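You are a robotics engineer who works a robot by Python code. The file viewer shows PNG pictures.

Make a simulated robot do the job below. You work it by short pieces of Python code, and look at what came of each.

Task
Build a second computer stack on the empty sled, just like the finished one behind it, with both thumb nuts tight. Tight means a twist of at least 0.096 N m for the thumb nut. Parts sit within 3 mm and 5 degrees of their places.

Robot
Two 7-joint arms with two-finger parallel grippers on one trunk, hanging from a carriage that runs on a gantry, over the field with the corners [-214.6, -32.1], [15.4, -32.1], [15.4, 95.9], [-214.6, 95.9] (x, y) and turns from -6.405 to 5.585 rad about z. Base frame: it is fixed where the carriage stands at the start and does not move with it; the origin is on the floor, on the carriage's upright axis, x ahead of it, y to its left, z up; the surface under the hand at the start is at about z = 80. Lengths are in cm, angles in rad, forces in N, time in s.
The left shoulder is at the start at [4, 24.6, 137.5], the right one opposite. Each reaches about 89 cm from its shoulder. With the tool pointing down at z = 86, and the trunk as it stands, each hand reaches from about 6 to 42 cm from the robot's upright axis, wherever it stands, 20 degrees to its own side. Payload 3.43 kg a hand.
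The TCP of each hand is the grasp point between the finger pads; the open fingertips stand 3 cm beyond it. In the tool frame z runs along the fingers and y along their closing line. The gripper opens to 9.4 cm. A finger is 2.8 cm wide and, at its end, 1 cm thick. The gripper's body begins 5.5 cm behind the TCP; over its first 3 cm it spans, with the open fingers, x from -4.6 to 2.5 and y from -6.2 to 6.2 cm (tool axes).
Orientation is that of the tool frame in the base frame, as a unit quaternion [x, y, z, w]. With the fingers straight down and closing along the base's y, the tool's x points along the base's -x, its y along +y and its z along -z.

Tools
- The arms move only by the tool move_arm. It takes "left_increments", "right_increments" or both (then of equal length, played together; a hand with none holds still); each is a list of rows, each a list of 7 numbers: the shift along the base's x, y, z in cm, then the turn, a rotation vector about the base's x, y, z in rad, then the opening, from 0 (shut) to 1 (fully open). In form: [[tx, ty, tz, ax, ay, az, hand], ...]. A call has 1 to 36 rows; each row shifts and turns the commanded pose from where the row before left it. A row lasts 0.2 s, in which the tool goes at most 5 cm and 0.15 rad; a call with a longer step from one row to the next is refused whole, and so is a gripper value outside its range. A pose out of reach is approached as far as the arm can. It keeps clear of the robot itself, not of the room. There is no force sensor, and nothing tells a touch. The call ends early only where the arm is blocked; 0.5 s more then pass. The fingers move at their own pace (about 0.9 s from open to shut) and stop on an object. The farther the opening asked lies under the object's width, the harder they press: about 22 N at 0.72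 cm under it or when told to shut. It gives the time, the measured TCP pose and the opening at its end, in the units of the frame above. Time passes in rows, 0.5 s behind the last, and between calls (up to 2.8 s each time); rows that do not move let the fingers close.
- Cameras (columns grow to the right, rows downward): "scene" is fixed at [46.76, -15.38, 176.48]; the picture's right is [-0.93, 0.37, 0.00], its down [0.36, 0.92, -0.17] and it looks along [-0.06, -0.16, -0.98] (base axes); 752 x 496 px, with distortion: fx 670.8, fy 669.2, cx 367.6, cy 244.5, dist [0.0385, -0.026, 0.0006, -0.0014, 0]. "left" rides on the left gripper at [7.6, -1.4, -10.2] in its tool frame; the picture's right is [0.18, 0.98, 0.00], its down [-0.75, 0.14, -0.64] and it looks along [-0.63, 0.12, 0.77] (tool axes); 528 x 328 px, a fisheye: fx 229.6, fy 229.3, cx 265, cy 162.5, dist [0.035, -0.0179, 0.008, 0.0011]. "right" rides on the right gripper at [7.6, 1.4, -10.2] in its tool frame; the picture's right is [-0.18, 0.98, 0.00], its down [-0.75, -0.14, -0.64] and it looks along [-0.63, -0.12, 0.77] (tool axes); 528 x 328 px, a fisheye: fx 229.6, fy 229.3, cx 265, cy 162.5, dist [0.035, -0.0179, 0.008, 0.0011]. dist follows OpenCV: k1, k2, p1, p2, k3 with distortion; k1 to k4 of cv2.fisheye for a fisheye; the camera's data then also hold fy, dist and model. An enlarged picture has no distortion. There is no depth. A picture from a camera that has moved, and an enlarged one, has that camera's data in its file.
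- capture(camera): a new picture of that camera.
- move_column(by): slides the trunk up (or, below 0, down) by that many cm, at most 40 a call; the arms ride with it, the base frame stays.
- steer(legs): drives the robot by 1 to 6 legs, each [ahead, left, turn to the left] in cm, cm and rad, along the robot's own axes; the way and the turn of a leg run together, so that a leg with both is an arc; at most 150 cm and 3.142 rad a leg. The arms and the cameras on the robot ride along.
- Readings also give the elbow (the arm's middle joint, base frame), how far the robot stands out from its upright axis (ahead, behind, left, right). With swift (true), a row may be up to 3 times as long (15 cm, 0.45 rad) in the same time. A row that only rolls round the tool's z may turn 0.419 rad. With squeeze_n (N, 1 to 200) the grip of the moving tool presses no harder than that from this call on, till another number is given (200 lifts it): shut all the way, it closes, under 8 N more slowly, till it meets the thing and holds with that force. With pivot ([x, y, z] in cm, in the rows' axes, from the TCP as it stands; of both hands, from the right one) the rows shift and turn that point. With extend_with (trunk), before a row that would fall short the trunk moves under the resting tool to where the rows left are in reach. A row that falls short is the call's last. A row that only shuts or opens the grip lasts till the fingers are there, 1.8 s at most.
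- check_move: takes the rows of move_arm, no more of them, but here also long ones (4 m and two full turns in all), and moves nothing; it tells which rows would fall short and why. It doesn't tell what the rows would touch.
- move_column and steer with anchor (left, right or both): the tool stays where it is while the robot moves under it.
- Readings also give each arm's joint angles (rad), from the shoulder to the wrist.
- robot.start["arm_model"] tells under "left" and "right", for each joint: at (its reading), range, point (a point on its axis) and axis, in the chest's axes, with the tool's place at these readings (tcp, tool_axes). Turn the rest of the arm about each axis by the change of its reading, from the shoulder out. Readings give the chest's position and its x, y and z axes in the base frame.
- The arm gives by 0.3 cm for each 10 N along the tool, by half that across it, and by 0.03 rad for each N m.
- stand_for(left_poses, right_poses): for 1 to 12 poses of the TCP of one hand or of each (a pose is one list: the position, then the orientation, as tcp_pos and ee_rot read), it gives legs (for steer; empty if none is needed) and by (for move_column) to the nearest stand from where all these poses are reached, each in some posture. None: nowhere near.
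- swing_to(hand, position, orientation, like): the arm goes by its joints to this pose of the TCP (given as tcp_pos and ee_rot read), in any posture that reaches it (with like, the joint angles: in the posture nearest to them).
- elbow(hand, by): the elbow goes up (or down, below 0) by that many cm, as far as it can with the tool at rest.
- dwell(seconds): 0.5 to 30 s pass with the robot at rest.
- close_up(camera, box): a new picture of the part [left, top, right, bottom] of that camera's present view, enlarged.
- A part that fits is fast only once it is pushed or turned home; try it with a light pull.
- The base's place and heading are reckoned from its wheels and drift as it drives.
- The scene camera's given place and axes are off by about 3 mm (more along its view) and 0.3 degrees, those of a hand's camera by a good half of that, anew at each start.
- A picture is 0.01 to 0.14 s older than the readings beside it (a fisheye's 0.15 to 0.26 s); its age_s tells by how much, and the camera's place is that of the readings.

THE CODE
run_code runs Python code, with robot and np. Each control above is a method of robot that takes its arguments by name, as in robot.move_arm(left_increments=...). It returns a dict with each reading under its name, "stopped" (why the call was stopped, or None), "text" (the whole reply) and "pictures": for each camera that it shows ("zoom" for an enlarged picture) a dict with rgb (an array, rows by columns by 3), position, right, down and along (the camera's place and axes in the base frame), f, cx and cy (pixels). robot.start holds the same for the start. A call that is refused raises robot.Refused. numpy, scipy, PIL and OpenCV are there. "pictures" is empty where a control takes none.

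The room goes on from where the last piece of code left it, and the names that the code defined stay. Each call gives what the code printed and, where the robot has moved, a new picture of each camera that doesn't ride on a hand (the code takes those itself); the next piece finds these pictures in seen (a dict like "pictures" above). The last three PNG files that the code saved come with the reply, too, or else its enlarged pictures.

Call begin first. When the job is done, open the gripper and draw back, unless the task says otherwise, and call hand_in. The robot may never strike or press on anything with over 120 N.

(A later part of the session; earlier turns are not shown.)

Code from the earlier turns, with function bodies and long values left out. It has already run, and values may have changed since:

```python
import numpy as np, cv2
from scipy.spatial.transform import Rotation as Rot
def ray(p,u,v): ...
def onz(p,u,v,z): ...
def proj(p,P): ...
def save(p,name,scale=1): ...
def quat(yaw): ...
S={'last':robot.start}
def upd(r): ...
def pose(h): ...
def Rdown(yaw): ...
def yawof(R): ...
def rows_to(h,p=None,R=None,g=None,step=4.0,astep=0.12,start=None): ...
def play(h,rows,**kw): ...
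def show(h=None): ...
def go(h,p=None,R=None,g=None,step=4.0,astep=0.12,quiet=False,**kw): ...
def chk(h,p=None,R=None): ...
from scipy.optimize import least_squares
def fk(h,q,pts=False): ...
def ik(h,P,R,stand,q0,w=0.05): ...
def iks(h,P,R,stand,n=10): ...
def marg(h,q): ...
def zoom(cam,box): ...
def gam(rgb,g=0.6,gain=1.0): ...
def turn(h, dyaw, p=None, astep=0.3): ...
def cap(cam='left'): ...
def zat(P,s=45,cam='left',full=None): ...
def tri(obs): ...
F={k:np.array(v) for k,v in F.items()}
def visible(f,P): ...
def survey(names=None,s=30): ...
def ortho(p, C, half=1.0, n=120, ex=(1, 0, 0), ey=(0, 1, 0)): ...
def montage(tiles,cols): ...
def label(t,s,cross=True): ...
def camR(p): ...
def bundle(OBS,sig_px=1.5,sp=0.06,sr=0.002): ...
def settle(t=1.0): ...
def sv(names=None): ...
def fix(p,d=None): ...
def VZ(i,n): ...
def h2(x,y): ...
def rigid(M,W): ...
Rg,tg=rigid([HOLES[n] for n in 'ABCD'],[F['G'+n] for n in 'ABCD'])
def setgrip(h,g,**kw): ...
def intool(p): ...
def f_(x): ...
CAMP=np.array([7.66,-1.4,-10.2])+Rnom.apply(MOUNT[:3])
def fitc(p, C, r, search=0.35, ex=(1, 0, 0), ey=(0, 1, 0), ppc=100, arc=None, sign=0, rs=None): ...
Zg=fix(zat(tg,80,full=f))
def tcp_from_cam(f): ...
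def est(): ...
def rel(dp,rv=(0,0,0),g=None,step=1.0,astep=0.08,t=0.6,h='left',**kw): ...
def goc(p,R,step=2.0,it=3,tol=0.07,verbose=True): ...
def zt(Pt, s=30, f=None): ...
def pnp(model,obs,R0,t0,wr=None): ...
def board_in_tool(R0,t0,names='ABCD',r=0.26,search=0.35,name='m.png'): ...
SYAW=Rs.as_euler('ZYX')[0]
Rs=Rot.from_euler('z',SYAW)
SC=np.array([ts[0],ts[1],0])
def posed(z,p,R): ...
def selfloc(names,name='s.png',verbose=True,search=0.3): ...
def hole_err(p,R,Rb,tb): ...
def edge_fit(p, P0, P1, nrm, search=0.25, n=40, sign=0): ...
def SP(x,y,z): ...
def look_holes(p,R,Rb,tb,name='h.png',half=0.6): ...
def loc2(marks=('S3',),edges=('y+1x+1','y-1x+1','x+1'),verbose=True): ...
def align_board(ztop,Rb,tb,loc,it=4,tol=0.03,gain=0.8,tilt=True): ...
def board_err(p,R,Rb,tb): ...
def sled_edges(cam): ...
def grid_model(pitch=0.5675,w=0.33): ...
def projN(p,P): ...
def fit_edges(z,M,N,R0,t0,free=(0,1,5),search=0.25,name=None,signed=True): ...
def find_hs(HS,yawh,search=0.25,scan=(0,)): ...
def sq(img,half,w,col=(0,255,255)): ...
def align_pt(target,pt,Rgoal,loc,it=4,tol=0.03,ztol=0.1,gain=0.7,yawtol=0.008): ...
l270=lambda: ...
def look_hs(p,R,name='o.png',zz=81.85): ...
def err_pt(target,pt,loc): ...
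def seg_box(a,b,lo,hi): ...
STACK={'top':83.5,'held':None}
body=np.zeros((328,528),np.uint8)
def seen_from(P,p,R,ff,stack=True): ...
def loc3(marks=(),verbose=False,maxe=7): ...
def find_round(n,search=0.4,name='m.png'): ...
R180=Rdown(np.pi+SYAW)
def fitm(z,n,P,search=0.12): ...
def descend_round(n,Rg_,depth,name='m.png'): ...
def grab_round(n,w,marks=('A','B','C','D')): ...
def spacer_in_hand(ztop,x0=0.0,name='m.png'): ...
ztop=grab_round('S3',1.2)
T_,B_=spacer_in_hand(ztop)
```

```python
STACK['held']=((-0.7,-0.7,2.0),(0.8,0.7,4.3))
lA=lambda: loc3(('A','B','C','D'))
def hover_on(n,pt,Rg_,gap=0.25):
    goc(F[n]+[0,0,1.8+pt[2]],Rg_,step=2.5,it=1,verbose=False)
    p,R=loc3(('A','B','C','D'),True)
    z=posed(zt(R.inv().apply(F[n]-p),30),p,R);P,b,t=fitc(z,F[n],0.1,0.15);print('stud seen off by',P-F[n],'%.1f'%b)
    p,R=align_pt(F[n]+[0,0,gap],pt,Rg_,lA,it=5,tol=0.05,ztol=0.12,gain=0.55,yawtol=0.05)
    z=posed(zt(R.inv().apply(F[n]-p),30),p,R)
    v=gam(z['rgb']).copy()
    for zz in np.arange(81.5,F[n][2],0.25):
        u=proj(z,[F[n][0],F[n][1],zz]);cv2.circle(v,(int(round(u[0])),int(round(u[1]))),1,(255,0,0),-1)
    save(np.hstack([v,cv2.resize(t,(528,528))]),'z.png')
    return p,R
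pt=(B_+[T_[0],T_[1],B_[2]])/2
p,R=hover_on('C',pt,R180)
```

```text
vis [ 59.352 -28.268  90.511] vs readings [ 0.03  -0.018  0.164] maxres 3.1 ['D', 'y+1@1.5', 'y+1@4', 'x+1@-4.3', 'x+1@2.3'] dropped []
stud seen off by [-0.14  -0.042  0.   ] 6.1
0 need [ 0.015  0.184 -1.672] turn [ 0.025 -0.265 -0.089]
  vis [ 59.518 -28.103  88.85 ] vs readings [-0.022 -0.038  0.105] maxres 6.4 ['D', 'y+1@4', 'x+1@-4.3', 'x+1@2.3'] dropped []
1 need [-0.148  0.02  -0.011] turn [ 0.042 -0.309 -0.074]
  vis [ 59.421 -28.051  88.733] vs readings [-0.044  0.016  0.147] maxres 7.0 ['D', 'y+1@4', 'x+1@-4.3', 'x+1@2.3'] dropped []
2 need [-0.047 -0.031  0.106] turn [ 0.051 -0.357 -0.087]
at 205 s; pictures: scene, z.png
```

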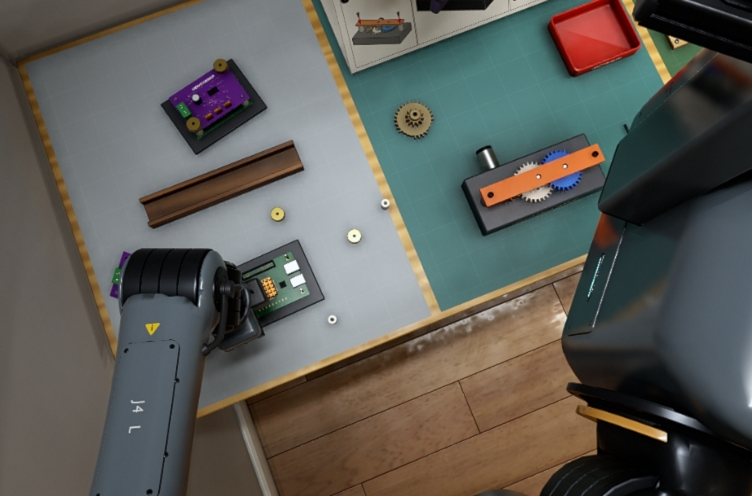

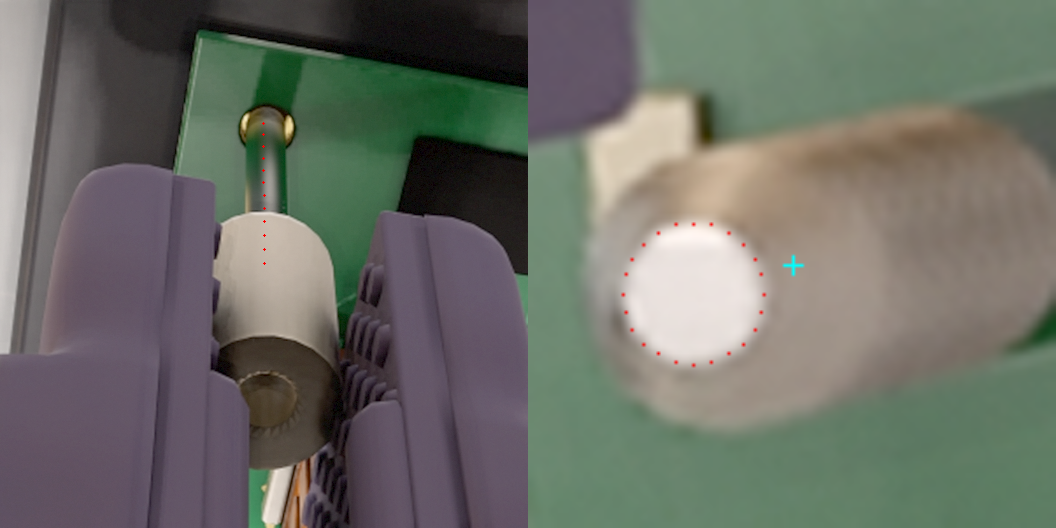

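```python
def yellow(im):
    im=im.astype(np.float32);return (im[...,0]-im[...,2]*0.5)/(im[...,1]+20)*60+im[...,0]*0.3
def blob(z,P,search=0.15,ex=(1,0,0),ey=(0,1,0),r=0.055):
    half=search+0.2;n=int(2*half*100)|1;s=(n-1)/(2*half)
    im=gam(ortho(z,P,half,n,ex,ey)).astype(np.float32);y=im[...,0]+0.0*im[...,1]-0.5*im[...,2] if blob.kind=='g' else im[...,1]-0.3*im[...,2]
    d=cv2.GaussianBlur(y,(0,0),r*s*0.6)-cv2.GaussianBlur(y,(0,0),r*s*1.3)
    c=(n-1)//2;k=int(search*s);w=d[c-k:c+k+1,c-k:c+k+1];j,i=np.unravel_index(w.argmax(),w.shape);j+=c-k;i+=c-k
    dx=(d[j,i-1]-d[j,i+1])/(2*(d[j,i-1]-2*d[j,i]+d[j,i+1])-1e-6);dy=(d[j-1,i]-d[j+1,i])/(2*(d[j-1,i]-2*d[j,i]+d[j+1,i])-1e-6)
    dx,dy=np.clip([dx,dy],-.5,.5)
    return np.array(P)+(i+dx-c)/s*np.array(ex)-(j+dy-c)/s*np.array(ey),float(d[j,i])
blob.kind='g'
px=[(380,361),(454,380),(499,381),(473,408),(504,413),(349,404),(282,439),(288,460),(358,547),(411,575),(326,582),(374,615),(359,641),(461,655),(361,729),(538,695),(524,744),(612,753),(683,753),(726,354),(750,361),(757,422),(780,498),(797,558),(819,541),(832,556),(617,358)]
DOTS=[]
for x,y in px:
    P=tg+Rg.apply([(x-8-550)/100,(550-y+3)/100,0]);Q,b=blob(Zg,P,0.07,Rg.apply([1,0,0]),Rg.apply([0,1,0]))
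    q=Rg.inv().apply(Q-tg);DOTS.append([(q[0]+0.033)/0.997,(q[1]-0.017)/0.996,b])
DOTS=np.array(DOTS);print(DOTS.round(2).tolist())
rel([0,0,1.6],step=0.8)
p,R=est();f=cap();ff=posed(f,p,R);z=posed(zat(SP(1,0,82),100,full=ff),p,R)
v=cv2.resize(gam(z['rgb']),None,fx=2,fy=2,interpolation=cv2.INTER_CUBIC)
for d in DOTS:
    u=proj(z,SP(d[0]+0.02,d[1]-0.03,81.45));cv2.circle(v,(int(u[0]*2+.5),int(u[1]*2+.5)),6,(255,0,0),1)
save(v,'z.png')
```

```text
[[-1.76, 1.9, 33.54], [-1.01, 1.71, 33.03], [-0.57, 1.7, 24.4], [-0.83, 1.44, 30.37], [-0.51, 1.39, 29.04], [-2.06, 1.47, 40.94], [-2.73, 1.13, 38.23], [-2.67, 0.91, 38.62], [-1.97, 0.04, 44.18], [-1.45, -0.23, 37.38], [-2.29, -0.32, 40.57], [-1.81, -0.65, 41.2], [-1.96, -0.9, 39.38], [-0.94, -1.04, 37.73], [-1.93, -1.79, 39.27], [-0.17, -1.45, 34.54], [-0.31, -1.93, 31.03], [0.58, -2.02, 26.13], [1.28, -2.02, 24.53], [1.71, 1.99, 39.54], [1.94, 1.92, 41.6], [2.02, 1.31, 38.14], [2.25, 0.54, 33.45], [2.42, -0.06, 34.78], [2.63, 0.12, 44.14], [2.77, -0.03, 39.26], [0.62, 1.95, 19.48]]
at 206 s; pictures: scene, z.png
```

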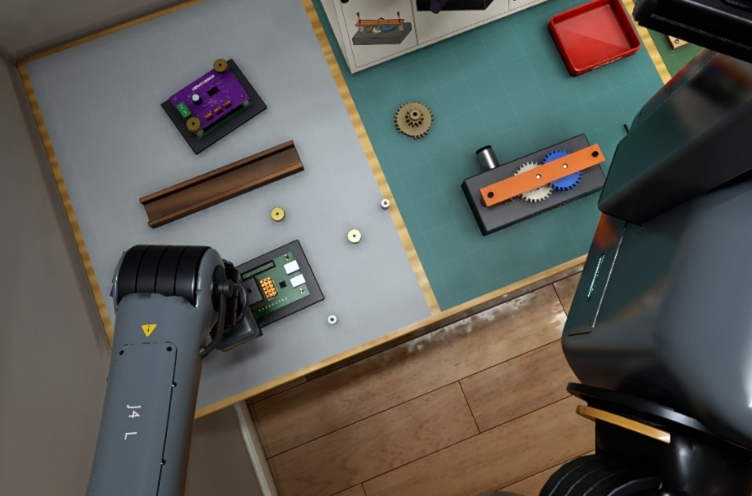

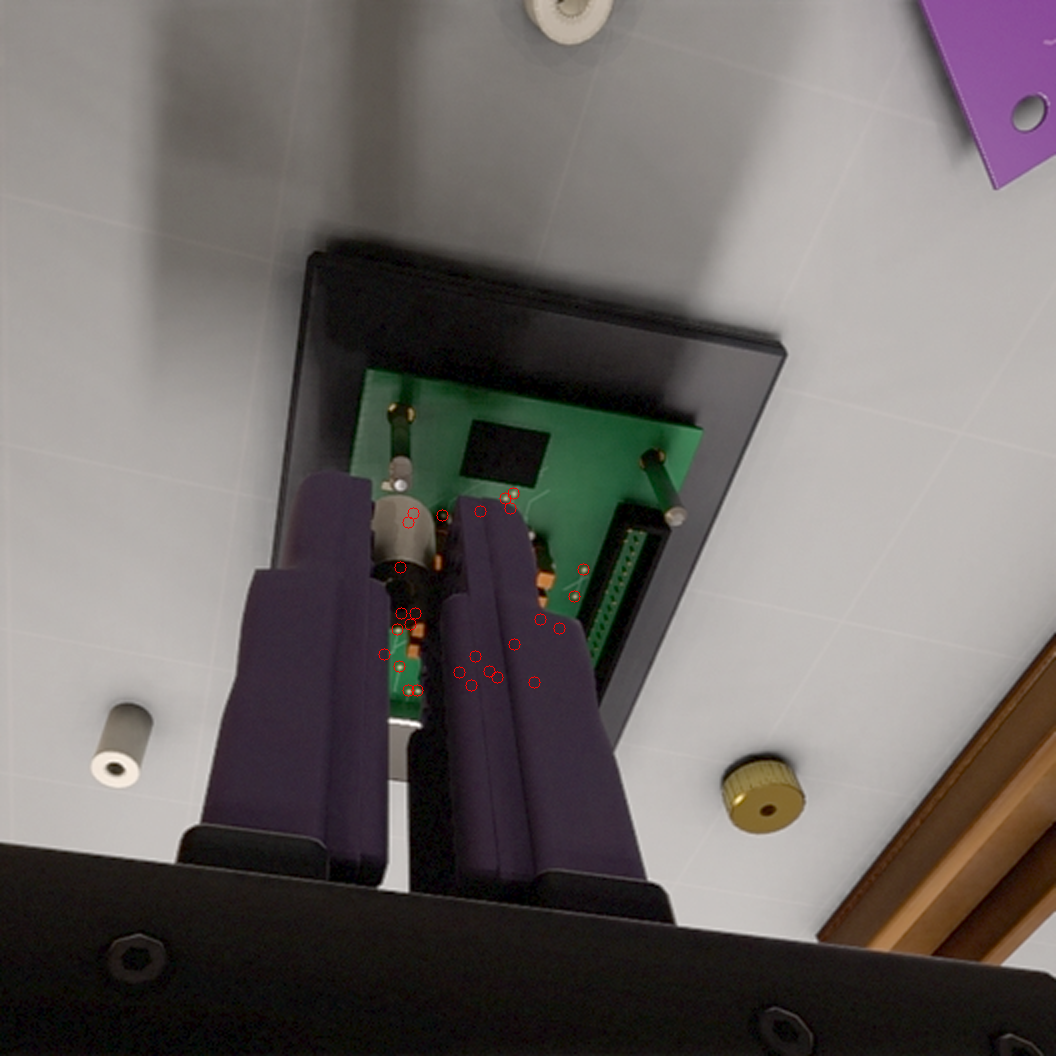

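```python
import inspect
MARKS=['A','B','C','D','N1','N2','S1','S2','S4']
def loc3(marks=None,verbose=False):
    marks=MARKS if marks is None else marks
    p0,R0=est();f=cap();ff=posed(f,p0,R0);c=Rs.inv().apply(ff['position']-SC);E={}
    for sy in (1,-1):
        if sy*c[1]<4.5:
            for x0 in (-6,-3.5,-1,1.5,4): E[f'y{sy:+d}@{x0}']=(SP(x0,sy*4.777,80.6),SP(x0+2,sy*4.777,80.6),sy*Rs.apply([0,1,0]))
    for sx in (1,-1):
        if sx*c[0]<6.1:
            for y0 in (-4.3,-1,2.3): E[f'x{sx:+d}@{y0}']=(SP(sx*6.367,y0,80.6),SP(sx*6.367,y0+2,80.6),sx*Rs.apply([1,0,0]))
    vis=[e for e in E if all(seen_from(E[e][0]+t*(E[e][1]-E[e][0])+o*E[e][2],p0,R0,ff) for t in (0,.5,1) for o in (-0.15,0.3))]
    edges=[]
    for side in ('y+1','y-1','x+1','x-1'):
        l=[e for e in vis if e.startswith(side)];edges+=list(dict.fromkeys(l[:1]+l[-1:]))
    marks=[n for n in marks if all(seen_from(F[n]+np.array([a,b,0])*(0.7 if n[0]=='S' else 0.3),p0,R0,ff,stack=n not in 'ABCD') for a,b in ((1,0),(-1,0),(0,1),(0,-1)))]
    zs={n:zat(F[n],30,full=ff) for n in marks}
    for e in edges: zs[e]=zat((E[e][0]+E[e][1])/2,30,full=ff)
    p,R=p0,R0
    for it in range(2):
        obs={};q={};tiles=[]
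        for n in marks:
            z=posed(zs[n],p,R);P,b,t=fitm(z,n,F[n],0.3 if it==0 else 0.08);tiles.append(label(t,f'{n} {b:.1f}',False));q[n]=round(float(b),1)
            if b>2 and (it==1 or n not in 'ABCD'): obs[n]=proj(z,P)
        for e in edges:
            z=posed(zs[e],p,R);a,b,r=edge_fit(z,*E[e],0.35 if it==0 else 0.12,sign=1);q[e]=round(float(r),3)
            if r<0.008 and abs(a-b)<0.06: obs[e]=(proj(z,E[e][0]+a*E[e][2]),proj(z,E[e][1]+b*E[e][2]))
        def f_(x):
            R=Rot.from_rotvec(x[3:])*R0;r=[]
            for n in obs:
                z=posed(zs[n],p0+x[:3],R)
                if n in marks: r+=list((onz(z,*obs[n],F[n][2])-F[n])[:2]/0.015)
                else:
                    for k in (0,1): r.append((onz(z,*obs[n][k],E[n][k][2])-E[n][k])@E[n][2]/0.012)
            return np.r_[r,x[:3]/0.1,x[3:]/0.0015]
        s=least_squares(f_,np.zeros(6),loss='soft_l1');p=p0+s.x[:3];R=Rot.from_rotvec(s.x[3:])*R0
    loc3.tiles=tiles;mx=np.abs(s.fun[:-6]).max() if len(s.fun)>6 else 99
    if verbose or mx>4 or len(obs)<3: print('  vis',p,'vs readings',s.x[:3],'maxres %.1f'%mx,list(obs),'dropped',[k for k in q if k not in obs], s.fun[:-6].round(1) if mx>4 else '')
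    return p,R
lA=loc3
def hover_on(n,pt,Rg_,gap=0.25,first=True):
    if first: goc(F[n]+[0,0,1.8+pt[2]],Rg_,step=2.5,it=1,verbose=False)
    p,R=loc3(verbose=True)
    z=posed(zt(R.inv().apply(F[n]-p),30),p,R);P,b,t=fitc(z,F[n],0.1,0.15);print('stud seen off by',P-F[n],'%.1f'%b)
    p,R=align_pt(F[n]+[0,0,gap],pt,Rg_,lA,it=5,tol=0.05,ztol=0.12,gain=0.55,yawtol=0.05)
    z=posed(zt(R.inv().apply(F[n]-p),30),p,R)
    v=gam(z['rgb']).copy()
    for zz in np.arange(81.5,F[n][2],0.25):
        u=proj(z,[F[n][0],F[n][1],zz]);cv2.circle(v,(int(round(u[0])),int(round(u[1]))),1,(255,0,0),-1)
    save(np.hstack([v,cv2.resize(t,(528,528))]),'z.png')
    return p,R
p,R=hover_on('C',pt,R180,first=False)
```

```text
vis [ 59.452 -28.008  90.25 ] vs readings [ 0.011 -0.002 -0.01 ] maxres 5.1 ['D', 'N1', 'S2', 'S4', 'y+1@1.5', 'y+1@4'] dropped [] [-2.7  5.1 -0.  -0.5  0.2 -0.4  0.9  0.1  0.1  0.1 -0.3 -0.2]
stud seen off by [ 0.012 -0.006  0.   ] 6.0
  vis [ 59.452 -28.007  90.249] vs readings [ 0.011 -0.001 -0.011] maxres 5.0 ['D', 'N1', 'S2', 'S4', 'y+1@1.5', 'y+1@4'] dropped [] [-2.8  5.   0.  -0.5  0.2 -0.4  0.9  0.1  0.1  0.2 -0.3 -0.2]
0 need [-0.08 -0.08 -1.41] turn [-0.024 -0.334  0.216]
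  vis [ 59.42  -28.083  88.861] vs readings [ 0.056 -0.028  0.011] maxres 5.1 ['D', 'N1', 'S4', 'y+1@1.5', 'y+1@4'] dropped [] [-2.7  5.1  0.1 -0.3  0.9  0.3 -0.3 -0.3 -0.1 -0.1]
1 need [-0.049  0.003 -0.022] turn [ 0.088 -0.309  0.21 ]
at 208 s; pictures: scene, z.png
```

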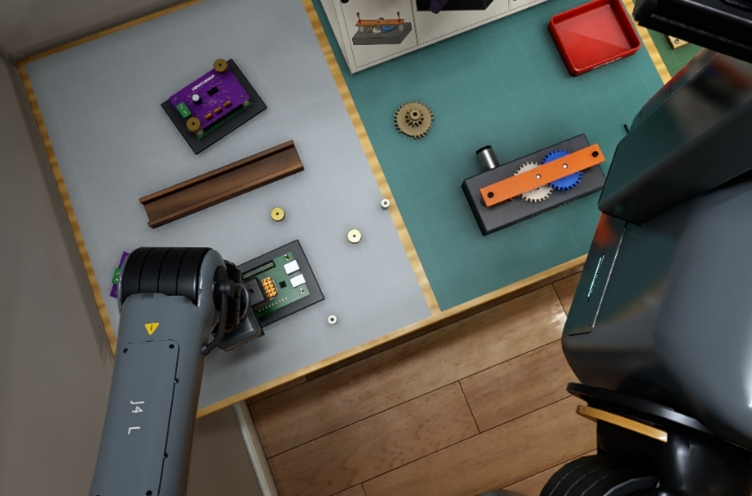

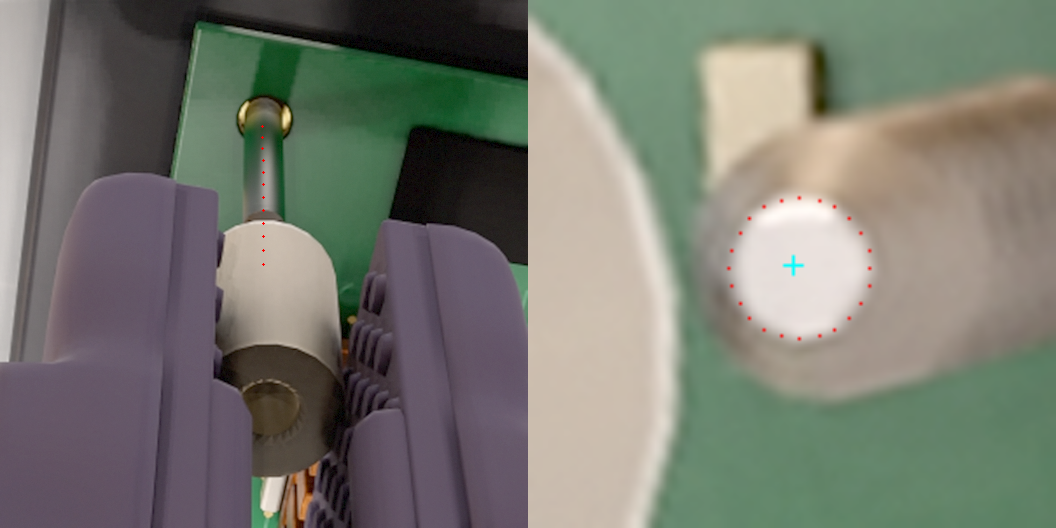

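```python
def lower_on(n,pt,zend,loc,check=None,first=3):
    p,R=loc();e=p+R.apply(pt)-[F[n][0],F[n][1],0];cmd=e[2];k=0
    while e[2]>zend+0.06 and k<14:
        dz=-min(0.25 if k<first else 0.55,e[2]-zend);cmd+=dz
        rel([-0.4*e[0],-0.4*e[1],dz],step=0.14 if k<first else 0.25,t=0.5)
        p,R=loc();e=p+R.apply(pt)-[F[n][0],F[n][1],0];k+=1
        print(k,e,'lag %.2f'%(e[2]-cmd))
        if e[2]-cmd>0.3: print('LAG');return False,p,R
        if check is not None and k in (2,3,4):
            if not check(): print('SHIFT');return False,p,R
    return True,p,R
def chk_sp():
    z=zt([0,0,ztop+1],30);T2,b1,t1=fitc(z,T_,0.59,0.25,[1,0,0],[0,-1,0],arc=(-2.6,0.6));print('   top shift',(T2-T_)[:2]);return np.abs(T2-T_).max()<0.08
MARKS=['A','B','C','N1','N2','S1','S2','S4']
ok,p,R=lower_on('C',pt,81.5,lA,chk_sp)
save(gam(zt([0,0,ztop+1],45)['rgb']),'z.png',1.5)
```

```text
1 [ 0.033  0.005 84.484] lag 0.07
2 [ 0.027  0.01  84.084] lag -0.08
   top shift [0.    0.002]
3 [-0.01   0.022 83.919] lag 0.00
   top shift [0.    0.002]
4 [ 0.01   0.02  83.316] lag -0.05
   top shift [0. 0.]
  vis [ 59.354 -28.031  86.953] vs readings [ 0.022 -0.005 -0.031] maxres 0.2 ['S4', 'y+1@4'] dropped [] 
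5 [ 0.002  0.039 82.766] lag -0.05
  vis [ 59.362 -28.081  86.386] vs readings [ 0.044  0.08  -0.03 ] maxres 0.2 ['S4', 'y+1@4'] dropped [] 
6 [-0.005 -0.001 82.2  ] lag -0.07
  vis [ 59.35  -28.085  85.918] vs readings [0.033 0.03  0.013] maxres 0.1 ['S4', 'y+1@4'] dropped [] 
7 [-0.011 -0.006 81.732] lag 0.02
  vis [ 59.353 -28.065  85.707] vs readings [ 0.025 -0.084 -0.008] maxres 0.1 ['S4', 'y+1@4'] dropped [] 
8 [-0.004  0.012 81.52 ] lag 0.04
at 218 s; pictures: scene, z.png
```

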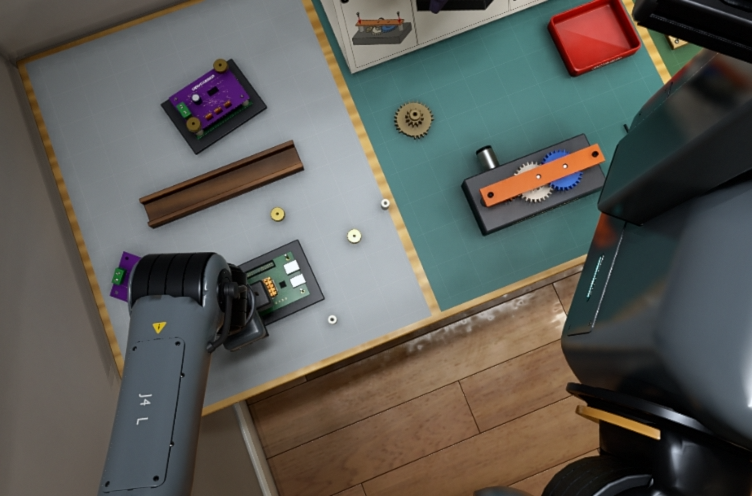

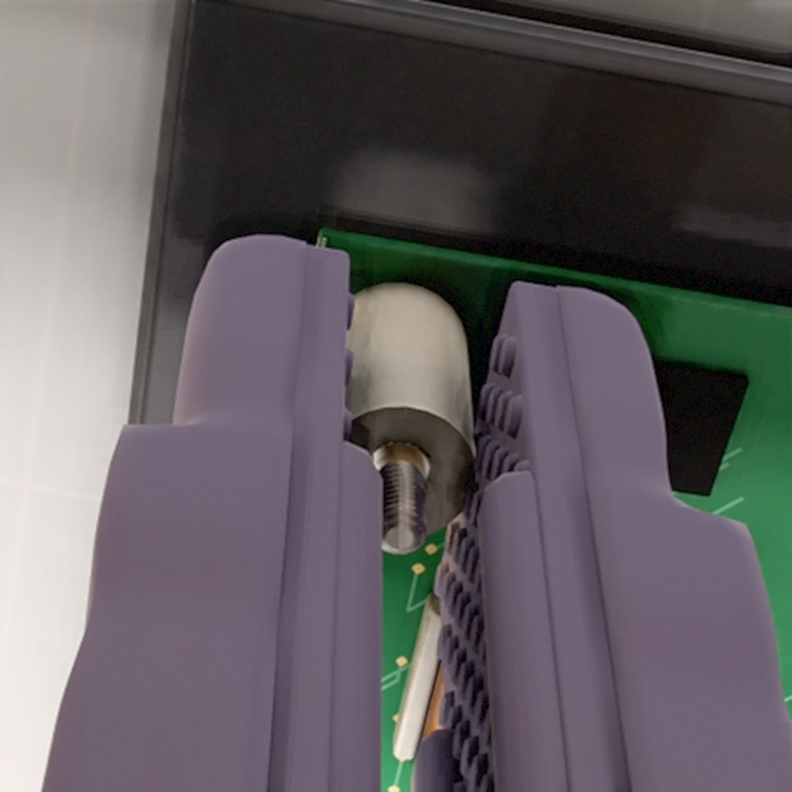

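```python
def release(w=2.6,up=5.0):
    setgrip('left',w/9.4);settle(0.4);STACK['held']=None
    rel([0,0,2.0],step=0.6,t=0);rel([0,0,up-2],step=1.5,t=0.4)
rel([0,0,-0.08],t=0.4)
release()
setgrip('left',0.4)
def fetch_round(n,Rg_,depth,w):
    p,R=est()
    goc([F[n][0],F[n][1],max(90,p[2]-0.5)],Rg_,step=3,it=1,verbose=False)
    P,b,p,R=find_round(n,0.45)
    if b<1.6 or np.linalg.norm(P-F[n])>0.35: print('moved?');return None
    goc(F[n]+[0,0,4.0],Rg_,step=1.5,it=1,verbose=False)
    return descend_round(n,Rg_,depth)
o=fetch_round('S1',R180,0.62,1.2)
save(fix(cap()),'l.png',2)
```

```text
Traceback (most recent call last):
  File "code59", line 5, in <module>
    rel([0,0,-0.08],t=0.4)
    ~~~^^^^^^^^^^^^^^^^^^^
  File "code29", line 14, in rel
    if t: settle(t)
          ~~~~~~^^^
  File "code22", line 4, in settle
    def settle(t=1.0): return upd(robot.dwell(seconds=t))
                                  ~~~~~~~~~~~^^^^^^^^^^^
Refused: 0.4 is not a number from 0.5 to 30
at 218 s; pictures: scene
```

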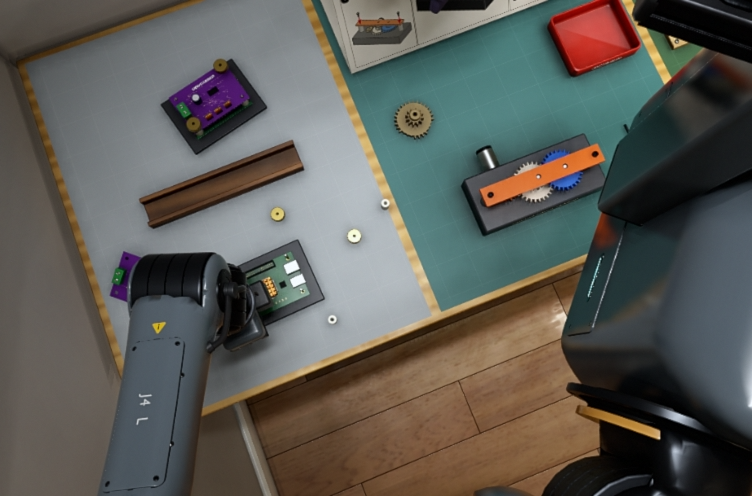

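```python
def settle(t=1.0): return upd(robot.dwell(seconds=max(0.5,t)))
release()
setgrip('left',0.4)
def fetch_round(n,Rg_,depth,w):
    p,R=est()
    goc([F[n][0],F[n][1],max(90,p[2]-0.5)],Rg_,step=3,it=1,verbose=False)
    P,b,p,R=find_round(n,0.45)
    if b<1.6 or np.linalg.norm(P-F[n])>0.35: print('moved?');return None
    goc(F[n]+[0,0,4.0],Rg_,step=1.5,it=1,verbose=False)
    return descend_round(n,Rg_,depth)
o=fetch_round('S1',R180,0.62,1.2)
save(fix(cap()),'l.png',1.5)
```

```text
S1 seen at [ 35.853 -36.016  81.866] shift [ 0.03 -0.04  0.  ] score 3.5 in tool [ 0.267 -0.037  8.193]
S1 seen at [ 35.779 -35.974  81.866] shift [-0.044  0.002  0.   ] score 4.3 in tool [-0.003  0.134  4.028]
S1 seen at [ 35.801 -35.932  81.866] shift [-0.022  0.044  0.   ] score 4.3 in tool [ 0.105 -0.035  2.274]
S1 seen at [ 35.803 -35.96   81.866] shift [-0.02   0.016  0.   ] score 4.3 in tool [-0.045  0.016  2.405]
at 230 s; pictures: scene, m.png, l.png
```

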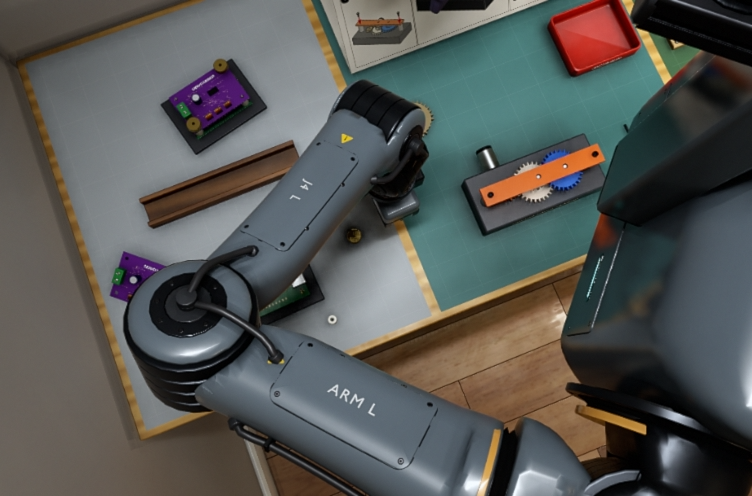

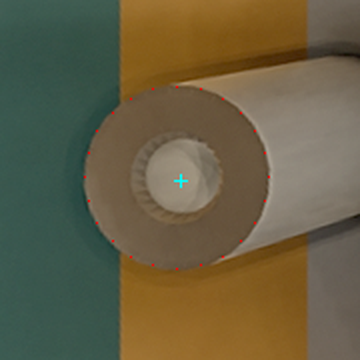

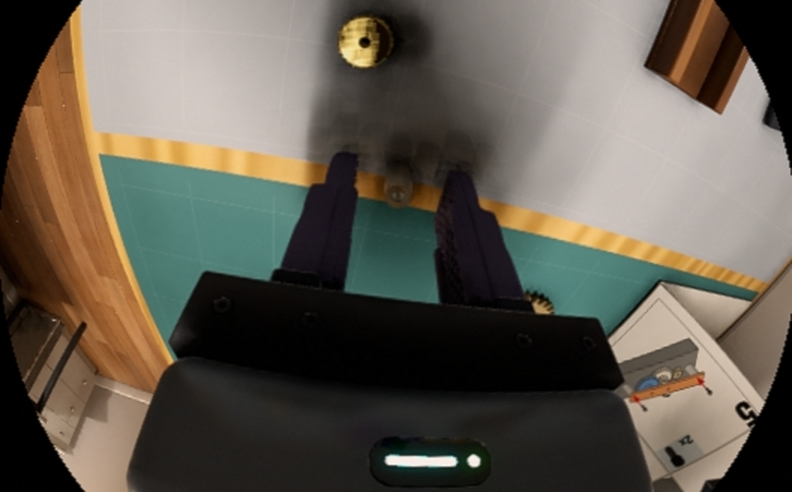

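```python
def grab_round(n,w):
    p,R=loc3(list(dict.fromkeys(MARKS+[n])),True);zt_=R.inv().apply(F[n]-p)
    if n in MARKS: MARKS.remove(n)
    setgrip('left',(w+0.5)/9.4);setgrip('left',0.0);settle(0.6)
    print('width',S['last']['left_width'],'top in tool',zt_)
    return zt_
t_=grab_round('S1',1.2);ztop=t_[2]
rel([0,0,1],step=0.4,t=0);rel([0,0,5.5],step=1.5)
T_,B_=spacer_in_hand(ztop,t_[0]);STACK['held']=((-0.7,-0.7,2.0),(0.8,0.7,4.5))
pt=(B_+[T_[0],T_[1],B_[2]])/2
if np.abs((T_-B_)[:2]).max()<0.08 and S['last']['left_width']>0.9:
    p,R=hover_on('A',pt,R180)
```

```text
vis [ 35.869 -35.962  84.265] vs readings [ 0.017 -0.023 -0.006] maxres 0.4 ['N2', 'S1'] dropped [] 
width 1.11 top in tool [-0.042  0.01   2.399]
top [-0.04   0.02   2.399] 4.5 bottom [-0.02   0.019  4.399] 5.7
  vis [ 51.837 -33.68   90.789] vs readings [ 0.087  0.053 -0.024] maxres 0.9 ['B', 'N1', 'S2', 'y+1@-6', 'y+1@-1', 'y-1@-3.5', 'y-1@1.5'] dropped [] 
stud seen off by [0.    0.002 0.   ] 6.2
0 need [-0.12   0.041 -1.754] turn [ 0.108 -0.123 -0.181]
1 need [ 0.083 -0.017  0.091] turn [ 0.13  -0.097 -0.194]
2 need [ 0.071 -0.022  0.078] turn [ 0.118 -0.082 -0.185]
3 need [-0.028  0.015  0.085] turn [ 0.114 -0.08  -0.183]
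at 241 s; pictures: scene, m.png, z.png
```

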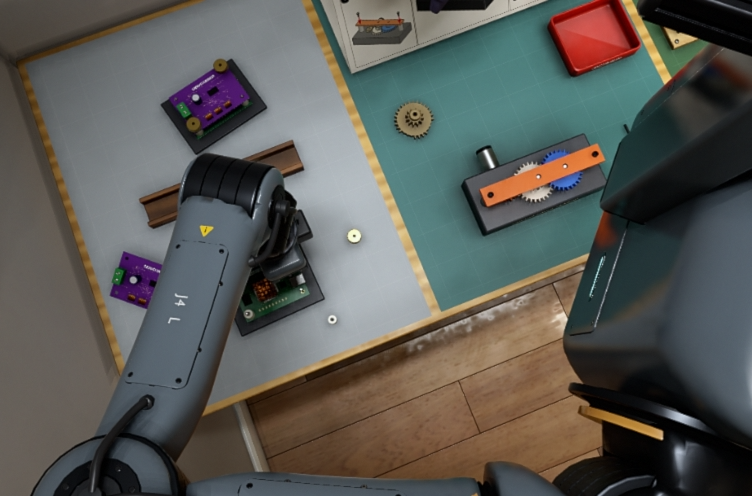

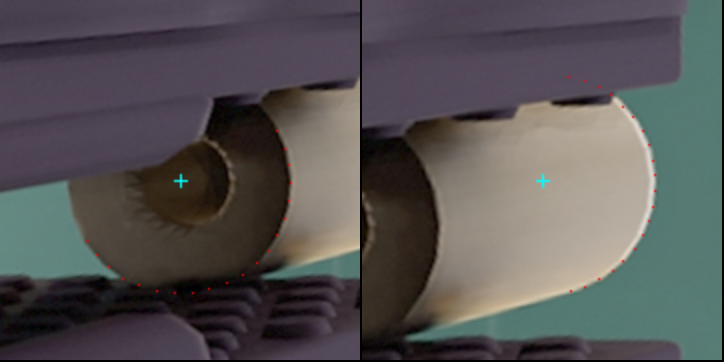

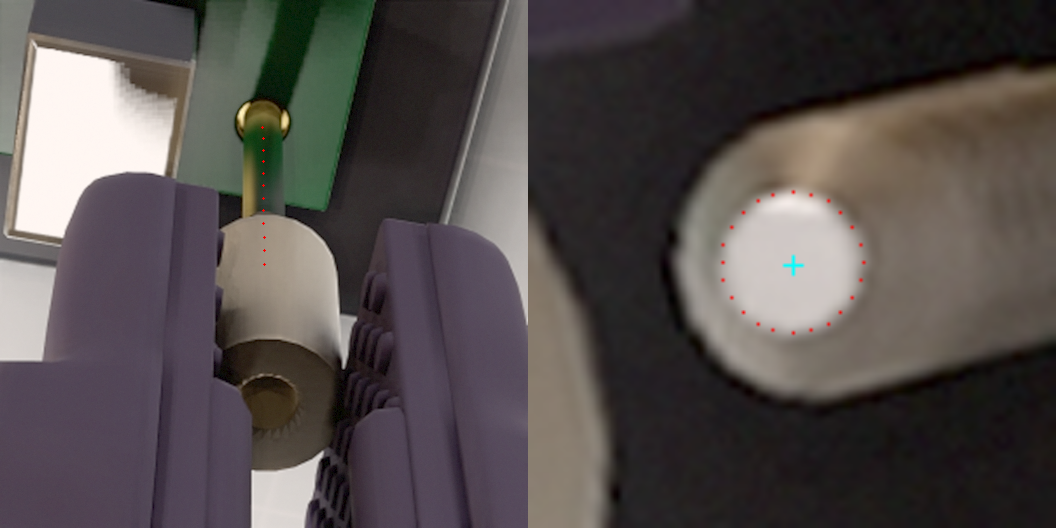

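```python
z=posed(zt(R.inv().apply(F['A']-p),30),p,R)
for h in (82.4,82.6,82.8,83.0):
    a=Rs.inv().apply(onz(z,191,63,h)-SC);cam=np.array([7.83,1.55,100.06]);q=np.array([-3.76,-2.0,81.46]);b=cam+(q-cam)*(cam[2]-h)/(cam[2]-81.46);print(h,a,b)
ok,p,R=lower_on('A',pt,81.65,lA,chk_sp)
save(gam(zt([0,0,ztop+1],45)['rgb']),'z.png',1.2)
```

```text
82.4 [-3.118 -1.771 82.4  ] [-3.174 -1.821 82.4  ]
82.6 [-3.036 -1.761 82.6  ] [-3.05  -1.782 82.6  ]
82.8 [-2.953 -1.752 82.8  ] [-2.925 -1.744 82.8  ]
83.0 [-2.87  -1.743 83.   ] [-2.8   -1.706 83.   ]
1 [-0.07   0.022 84.338] lag 0.04
2 [ 0.035  0.034 84.038] lag -0.01
   top shift [0. 0.]
3 [ 0.039  0.031 83.783] lag -0.02
   top shift [0. 0.]
4 [-0.052  0.02  83.298] lag 0.05
   top shift [0. 0.]
5 [-0.012  0.041 82.776] lag 0.07
6 [ 0.022  0.031 82.158] lag 0.01
7 [ 0.047 -0.012 81.712] lag 0.07
8 [ 0.052 -0.015 81.612] lag 0.03
at 251 s; pictures: scene, z.png
```

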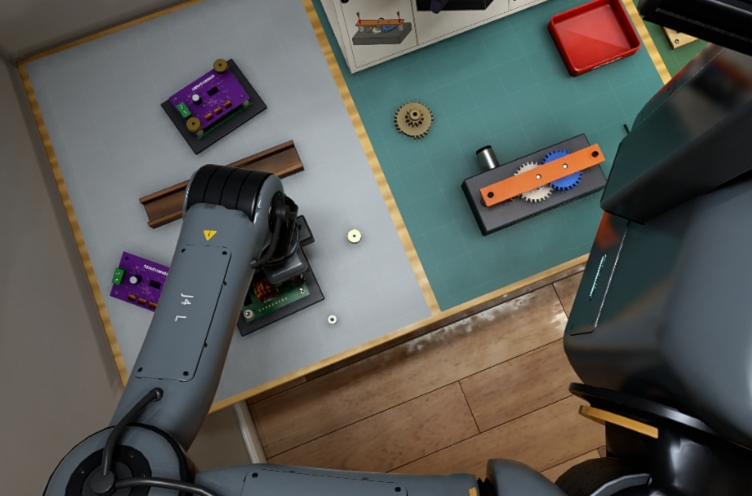

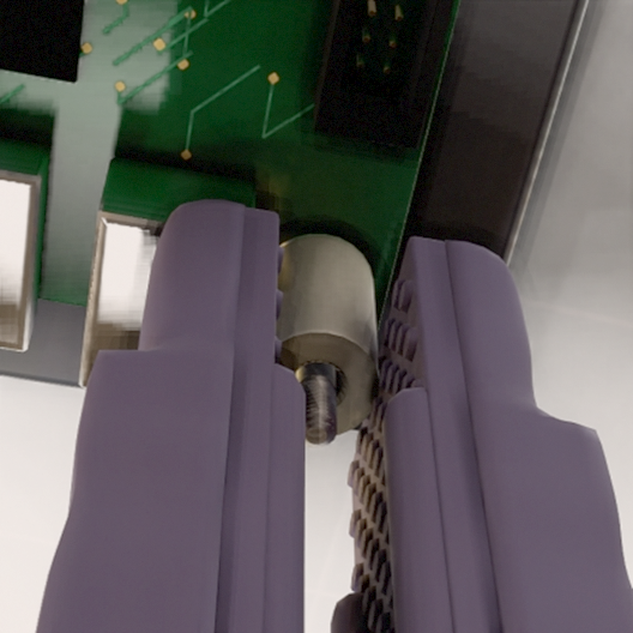

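```python
rel([0,0,-0.12],t=0.5)
release();setgrip('left',0.4)
def spacer_to(n,stud,Rpick,Rplace):
    global ztop,T_,B_,pt
    o=fetch_round(n,Rpick,0.65,1.2)
    if o is None: return False
    t_=grab_round(n,1.2);ztop=t_[2]
    rel([0,0,1],step=0.4,t=0);rel([0,0,5.5],step=1.5)
    T_,B_=spacer_in_hand(ztop,t_[0]);STACK['held']=((-0.7,-0.7,2.0),(0.8,0.7,4.5))
    pt=(B_+[T_[0],T_[1],B_[2]])/2
    if np.abs((T_-B_)[:2]).max()<0.08 and S['last']['left_width']>0.9:
        hover_on(stud,pt,Rplace);return True
    return False
print(spacer_to('S2','B',R180,R180))
```

```text
S2 seen at [ 48.917 -23.2    81.908] shift [-0.058  0.014  0.   ] score 4.0 in tool [ 0.076 -0.056  8.635]
S2 seen at [ 48.903 -23.222  81.908] shift [-0.072 -0.008  0.   ] score 3.4 in tool [-0.053 -0.184  3.748]
S2 seen at [ 48.881 -23.174  81.908] shift [-0.094  0.04   0.   ] score 3.4 in tool [0.063 0.126 2.496]
S2 seen at [ 48.885 -23.174  81.908] shift [-0.09  0.04  0.  ] score 3.3 in tool [0.067 0.126 2.491]
S2 seen at [ 48.949 -23.236  81.908] shift [-0.026 -0.022  0.   ] score 3.3 in tool [ 0.005 -0.     2.421]
  vis [ 48.953 -23.218  84.277] vs readings [ 0.004  0.017 -0.052] maxres 0.8 ['A', 'B', 'N1', 'S2'] dropped [] 
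width 1.1 top in tool [ 0.028 -0.004  2.368]
top [0.03  0.01  2.368] 5.1 bottom [ 0.045 -0.001  4.368] 3.4
  vis [ 51.294 -28.71   89.893] vs readings [-0.019  0.052  0.012] maxres 0.6 ['A', 'N1', 'y+1@-6', 'y+1@-1'] dropped [] 
stud seen off by [ 0.012 -0.008  0.   ] 5.7
0 need [ 0.06   0.243 -1.443] turn [ 0.104  0.263 -0.044]
1 need [-0.012 -0.134 -0.002] turn [ 0.064  0.239 -0.055]
2 need [ 0.068 -0.044  0.005] turn [ 0.07   0.259 -0.04 ]
3 need [ 0.06  -0.047  0.004] turn [ 0.073  0.261 -0.044]
4 need [-0.031 -0.01   0.016] turn [ 0.117  0.268 -0.062]
True
at 275 s; pictures: scene, m.png, z.png
```

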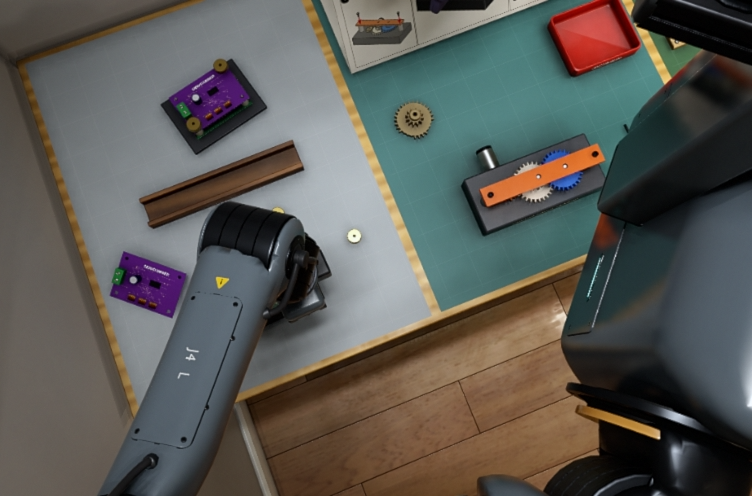

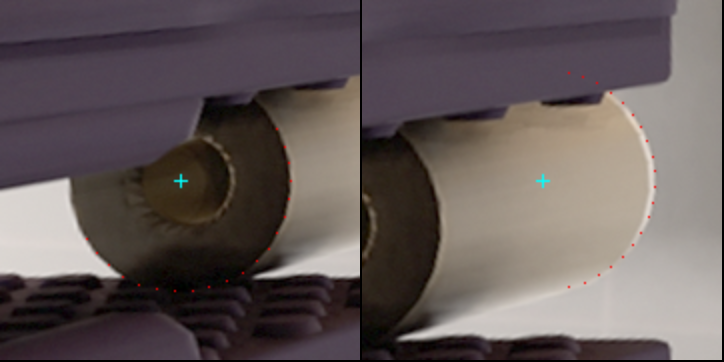

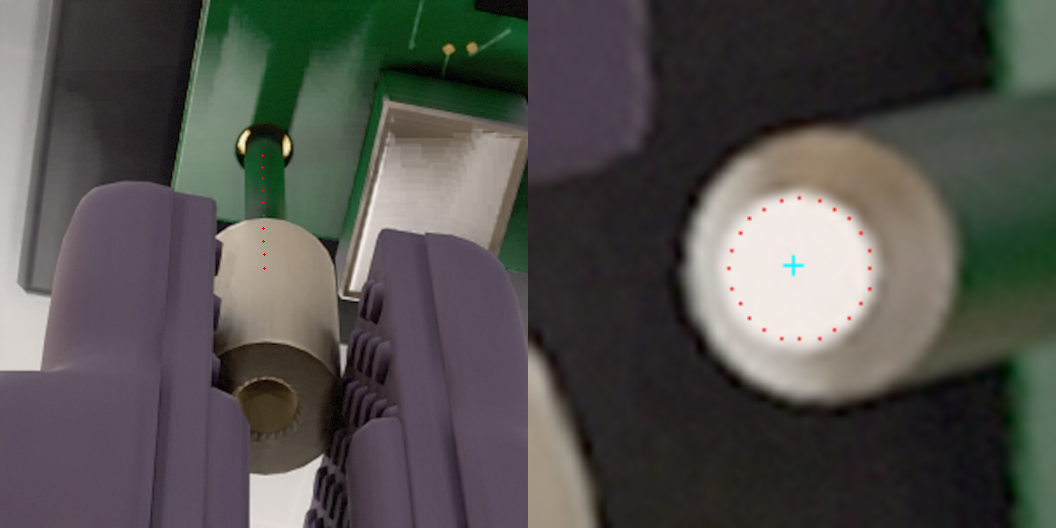

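```python
def fitm(z,n,P,search=0.12):
    if n[0]=='N': return fitc(z,P,0.225,search,sign=0)
    if n[0]=='S': return fitc(z,P,0.59,search,sign=0)
    return fitc(z,P,0.115 if n in 'BD' else 0.1,search)
ok,p,R=lower_on('B',pt,81.5,lA,chk_sp)
save(gam(zt([0,0,ztop+1],45)['rgb']),'a.png',1.0)
if ok:
    release();setgrip('left',0.36)
    R270=Rdown(1.5*np.pi+SYAW)
    print(spacer_to('S4','D',R270,R270))
```

```text
1 [ 0.031  0.007 83.802] lag -0.02
  vis [ 51.35  -28.43   87.967] vs readings [ 0.093 -0.003  0.009] maxres 4.5 ['A', 'N1', 'y+1@-6', 'y+1@-1'] dropped [] [-1.9  4.5  1.2 -0.6  0.3 -0.2 -0.2 -0.4]
2 [ 0.001  0.032 83.599] lag 0.03
   top shift [0. 0.]
3 [ 0.012  0.036 83.349] lag 0.03
   top shift [0. 0.]
4 [ 0.067  0.    82.783] lag 0.02
   top shift [ 0.    -0.002]
5 [-0.037  0.02  82.311] lag 0.09
6 [-0.028  0.013 81.683] lag 0.02
7 [ 0.012  0.04  81.605] lag 0.12
8 [ 0.017  0.046 81.492] lag 0.11
S4 seen at [ 66.501 -29.082  81.906] shift [-0.014 -0.05   0.   ] score 4.5 in tool [-0.27  -0.16   8.447]
S4 seen at [ 66.575 -29.072  81.906] shift [ 0.06 -0.04  0.  ] score 5.1 in tool [0.136 0.042 3.907]
S4 seen at [ 66.485 -29.03   81.906] shift [-0.03   0.002  0.   ] score 4.9 in tool [-0.031  0.025  2.418]
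  vis [ 66.479 -28.991  84.338] vs readings [0.028 0.003 0.014] maxres 0.7 ['A', 'C', 'N1', 'S4'] dropped [] 
width 1.02 top in tool [-0.034  0.028  2.432]
top [-0.034  0.004  2.432] 5.4 bottom [-0.016  0.009  4.432] 4.6
  vis [ 59.726 -33.188  90.195] vs readings [0.075 0.016 0.013] maxres 0.8 ['A', 'B', 'C', 'N1', 'N2', 'x+1@-1', 'x+1@2.3'] dropped [] 
stud seen off by [-0.01  -0.008  0.   ] 5.3
0 need [-0.078 -0.024 -1.662] turn [0.198 0.114 0.067]
1 need [0.003 0.102 0.01 ] turn [0.196 0.124 0.039]
2 need [0.002 0.103 0.007] turn [0.193 0.124 0.033]
3 need [0.005 0.103 0.009] turn [0.199 0.122 0.038]
4 need [-0.025  0.012  0.002] turn [0.191 0.152 0.047]
True
at 308 s; pictures: scene, a.png, m.png, z.png
```

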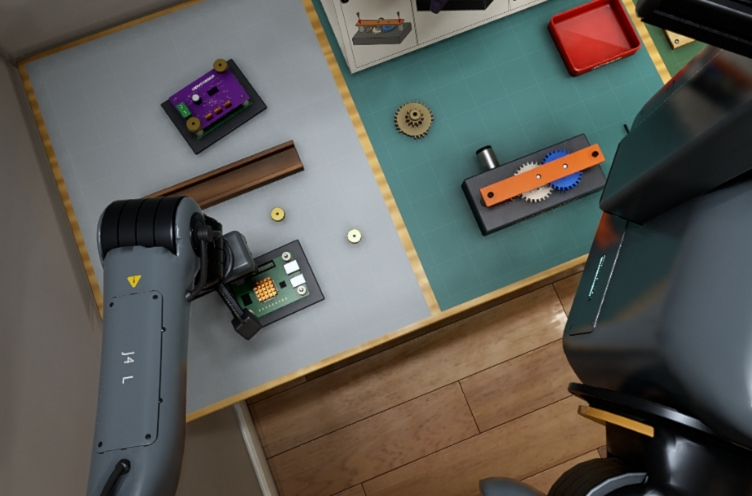

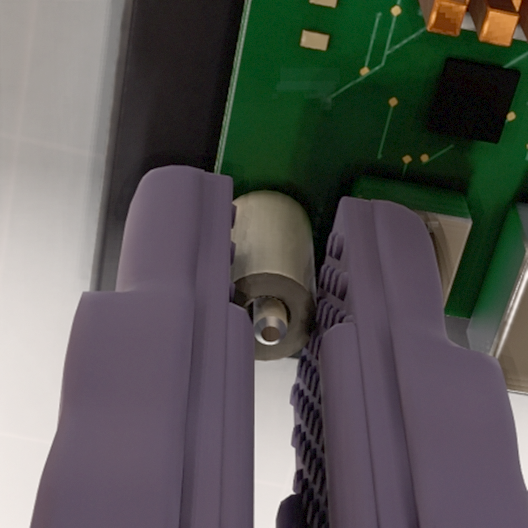

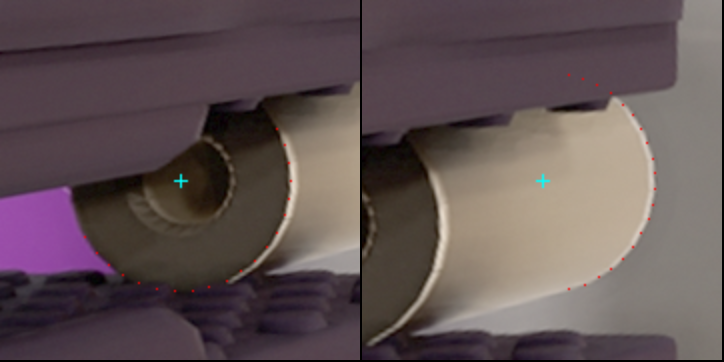

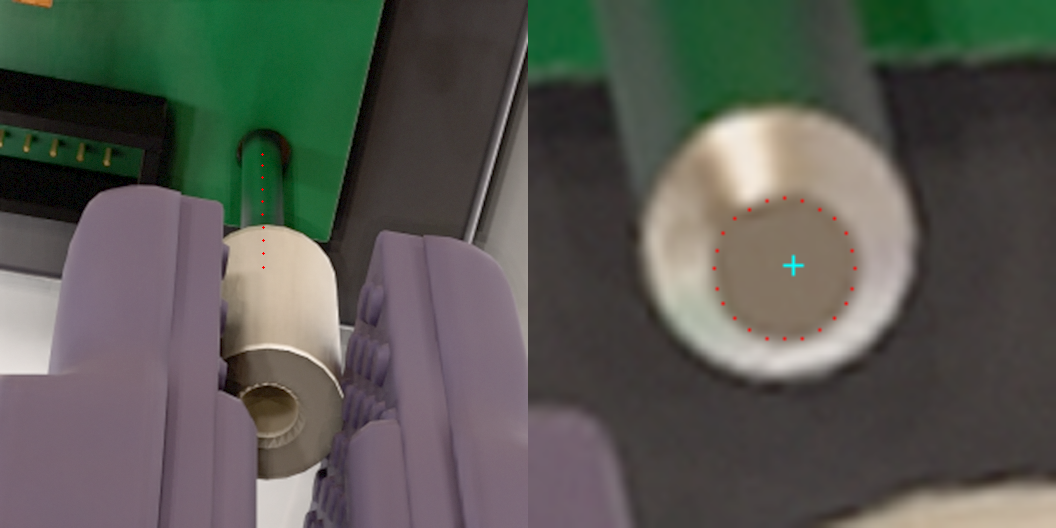

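```python
ok,p,R=lower_on('D',pt,81.5,lA,chk_sp)
if ok:
    release();setgrip('left',0.9)
    goc(SP(0,-0.5,90),R270,it=1,verbose=False)
    MARKS=['A','B','C','D','N1','N2']
    p,R=loc3(verbose=True)
    ff=posed(cap(),p,R);z=posed(zat(SP(0,0,82.5),70,full=ff),p,R);save(gam(z['rgb']),'z.png',2)
    tiles=[]
    for n in 'ABCD':
        P=np.array([F[n][0],F[n][1],83.45]);zz=posed(zat(P,30,full=ff),p,R);Q,b,t=fitc(zz,P,0.59,0.2);print(n,Q-P,b);tiles.append(t)
    save(montage(tiles,4),'m.png')
```

```text
1 [-0.031 -0.05  83.782] lag -0.07
2 [ 0.05  -0.002 83.513] lag -0.09
   top shift [0. 0.]
3 [ 0.015  0.056 83.291] lag -0.06
   top shift [0. 0.]
4 [ 0.016  0.051 82.772] lag -0.03
   top shift [0. 0.]
5 [ 0.021  0.044 82.244] lag -0.00
6 [-0.005 -0.042 81.716] lag 0.02
7 [-0.012 -0.054 81.527] lag 0.05
  vis [ 55.535 -31.524  89.826] vs readings [-0.054  0.011  0.004] maxres 6.1 ['A', 'B', 'C', 'D', 'N1', 'N2', 'x+1@-1', 'x+1@2.3', 'x-1@-1', 'x-1@2.3'] dropped [] [-5.   6.1  0.5 -0.6  4.8 -0.2 -0.4 -0.   0.4  0.3  1.3 -0.7 -0.3 -0.3
  0.2  1.4  0.   0.3  0.5  0.6]
A [ 0.046 -0.01   0.   ] 4.406508756887636
B [0.014 0.044 0.   ] 5.773427357541179
C [-0.034 -0.002  0.   ] 5.300054715785721
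D [ 0.01  -0.064  0.   ] 4.330627851519363
at 323 s; pictures: scene, z.png, m.png
```

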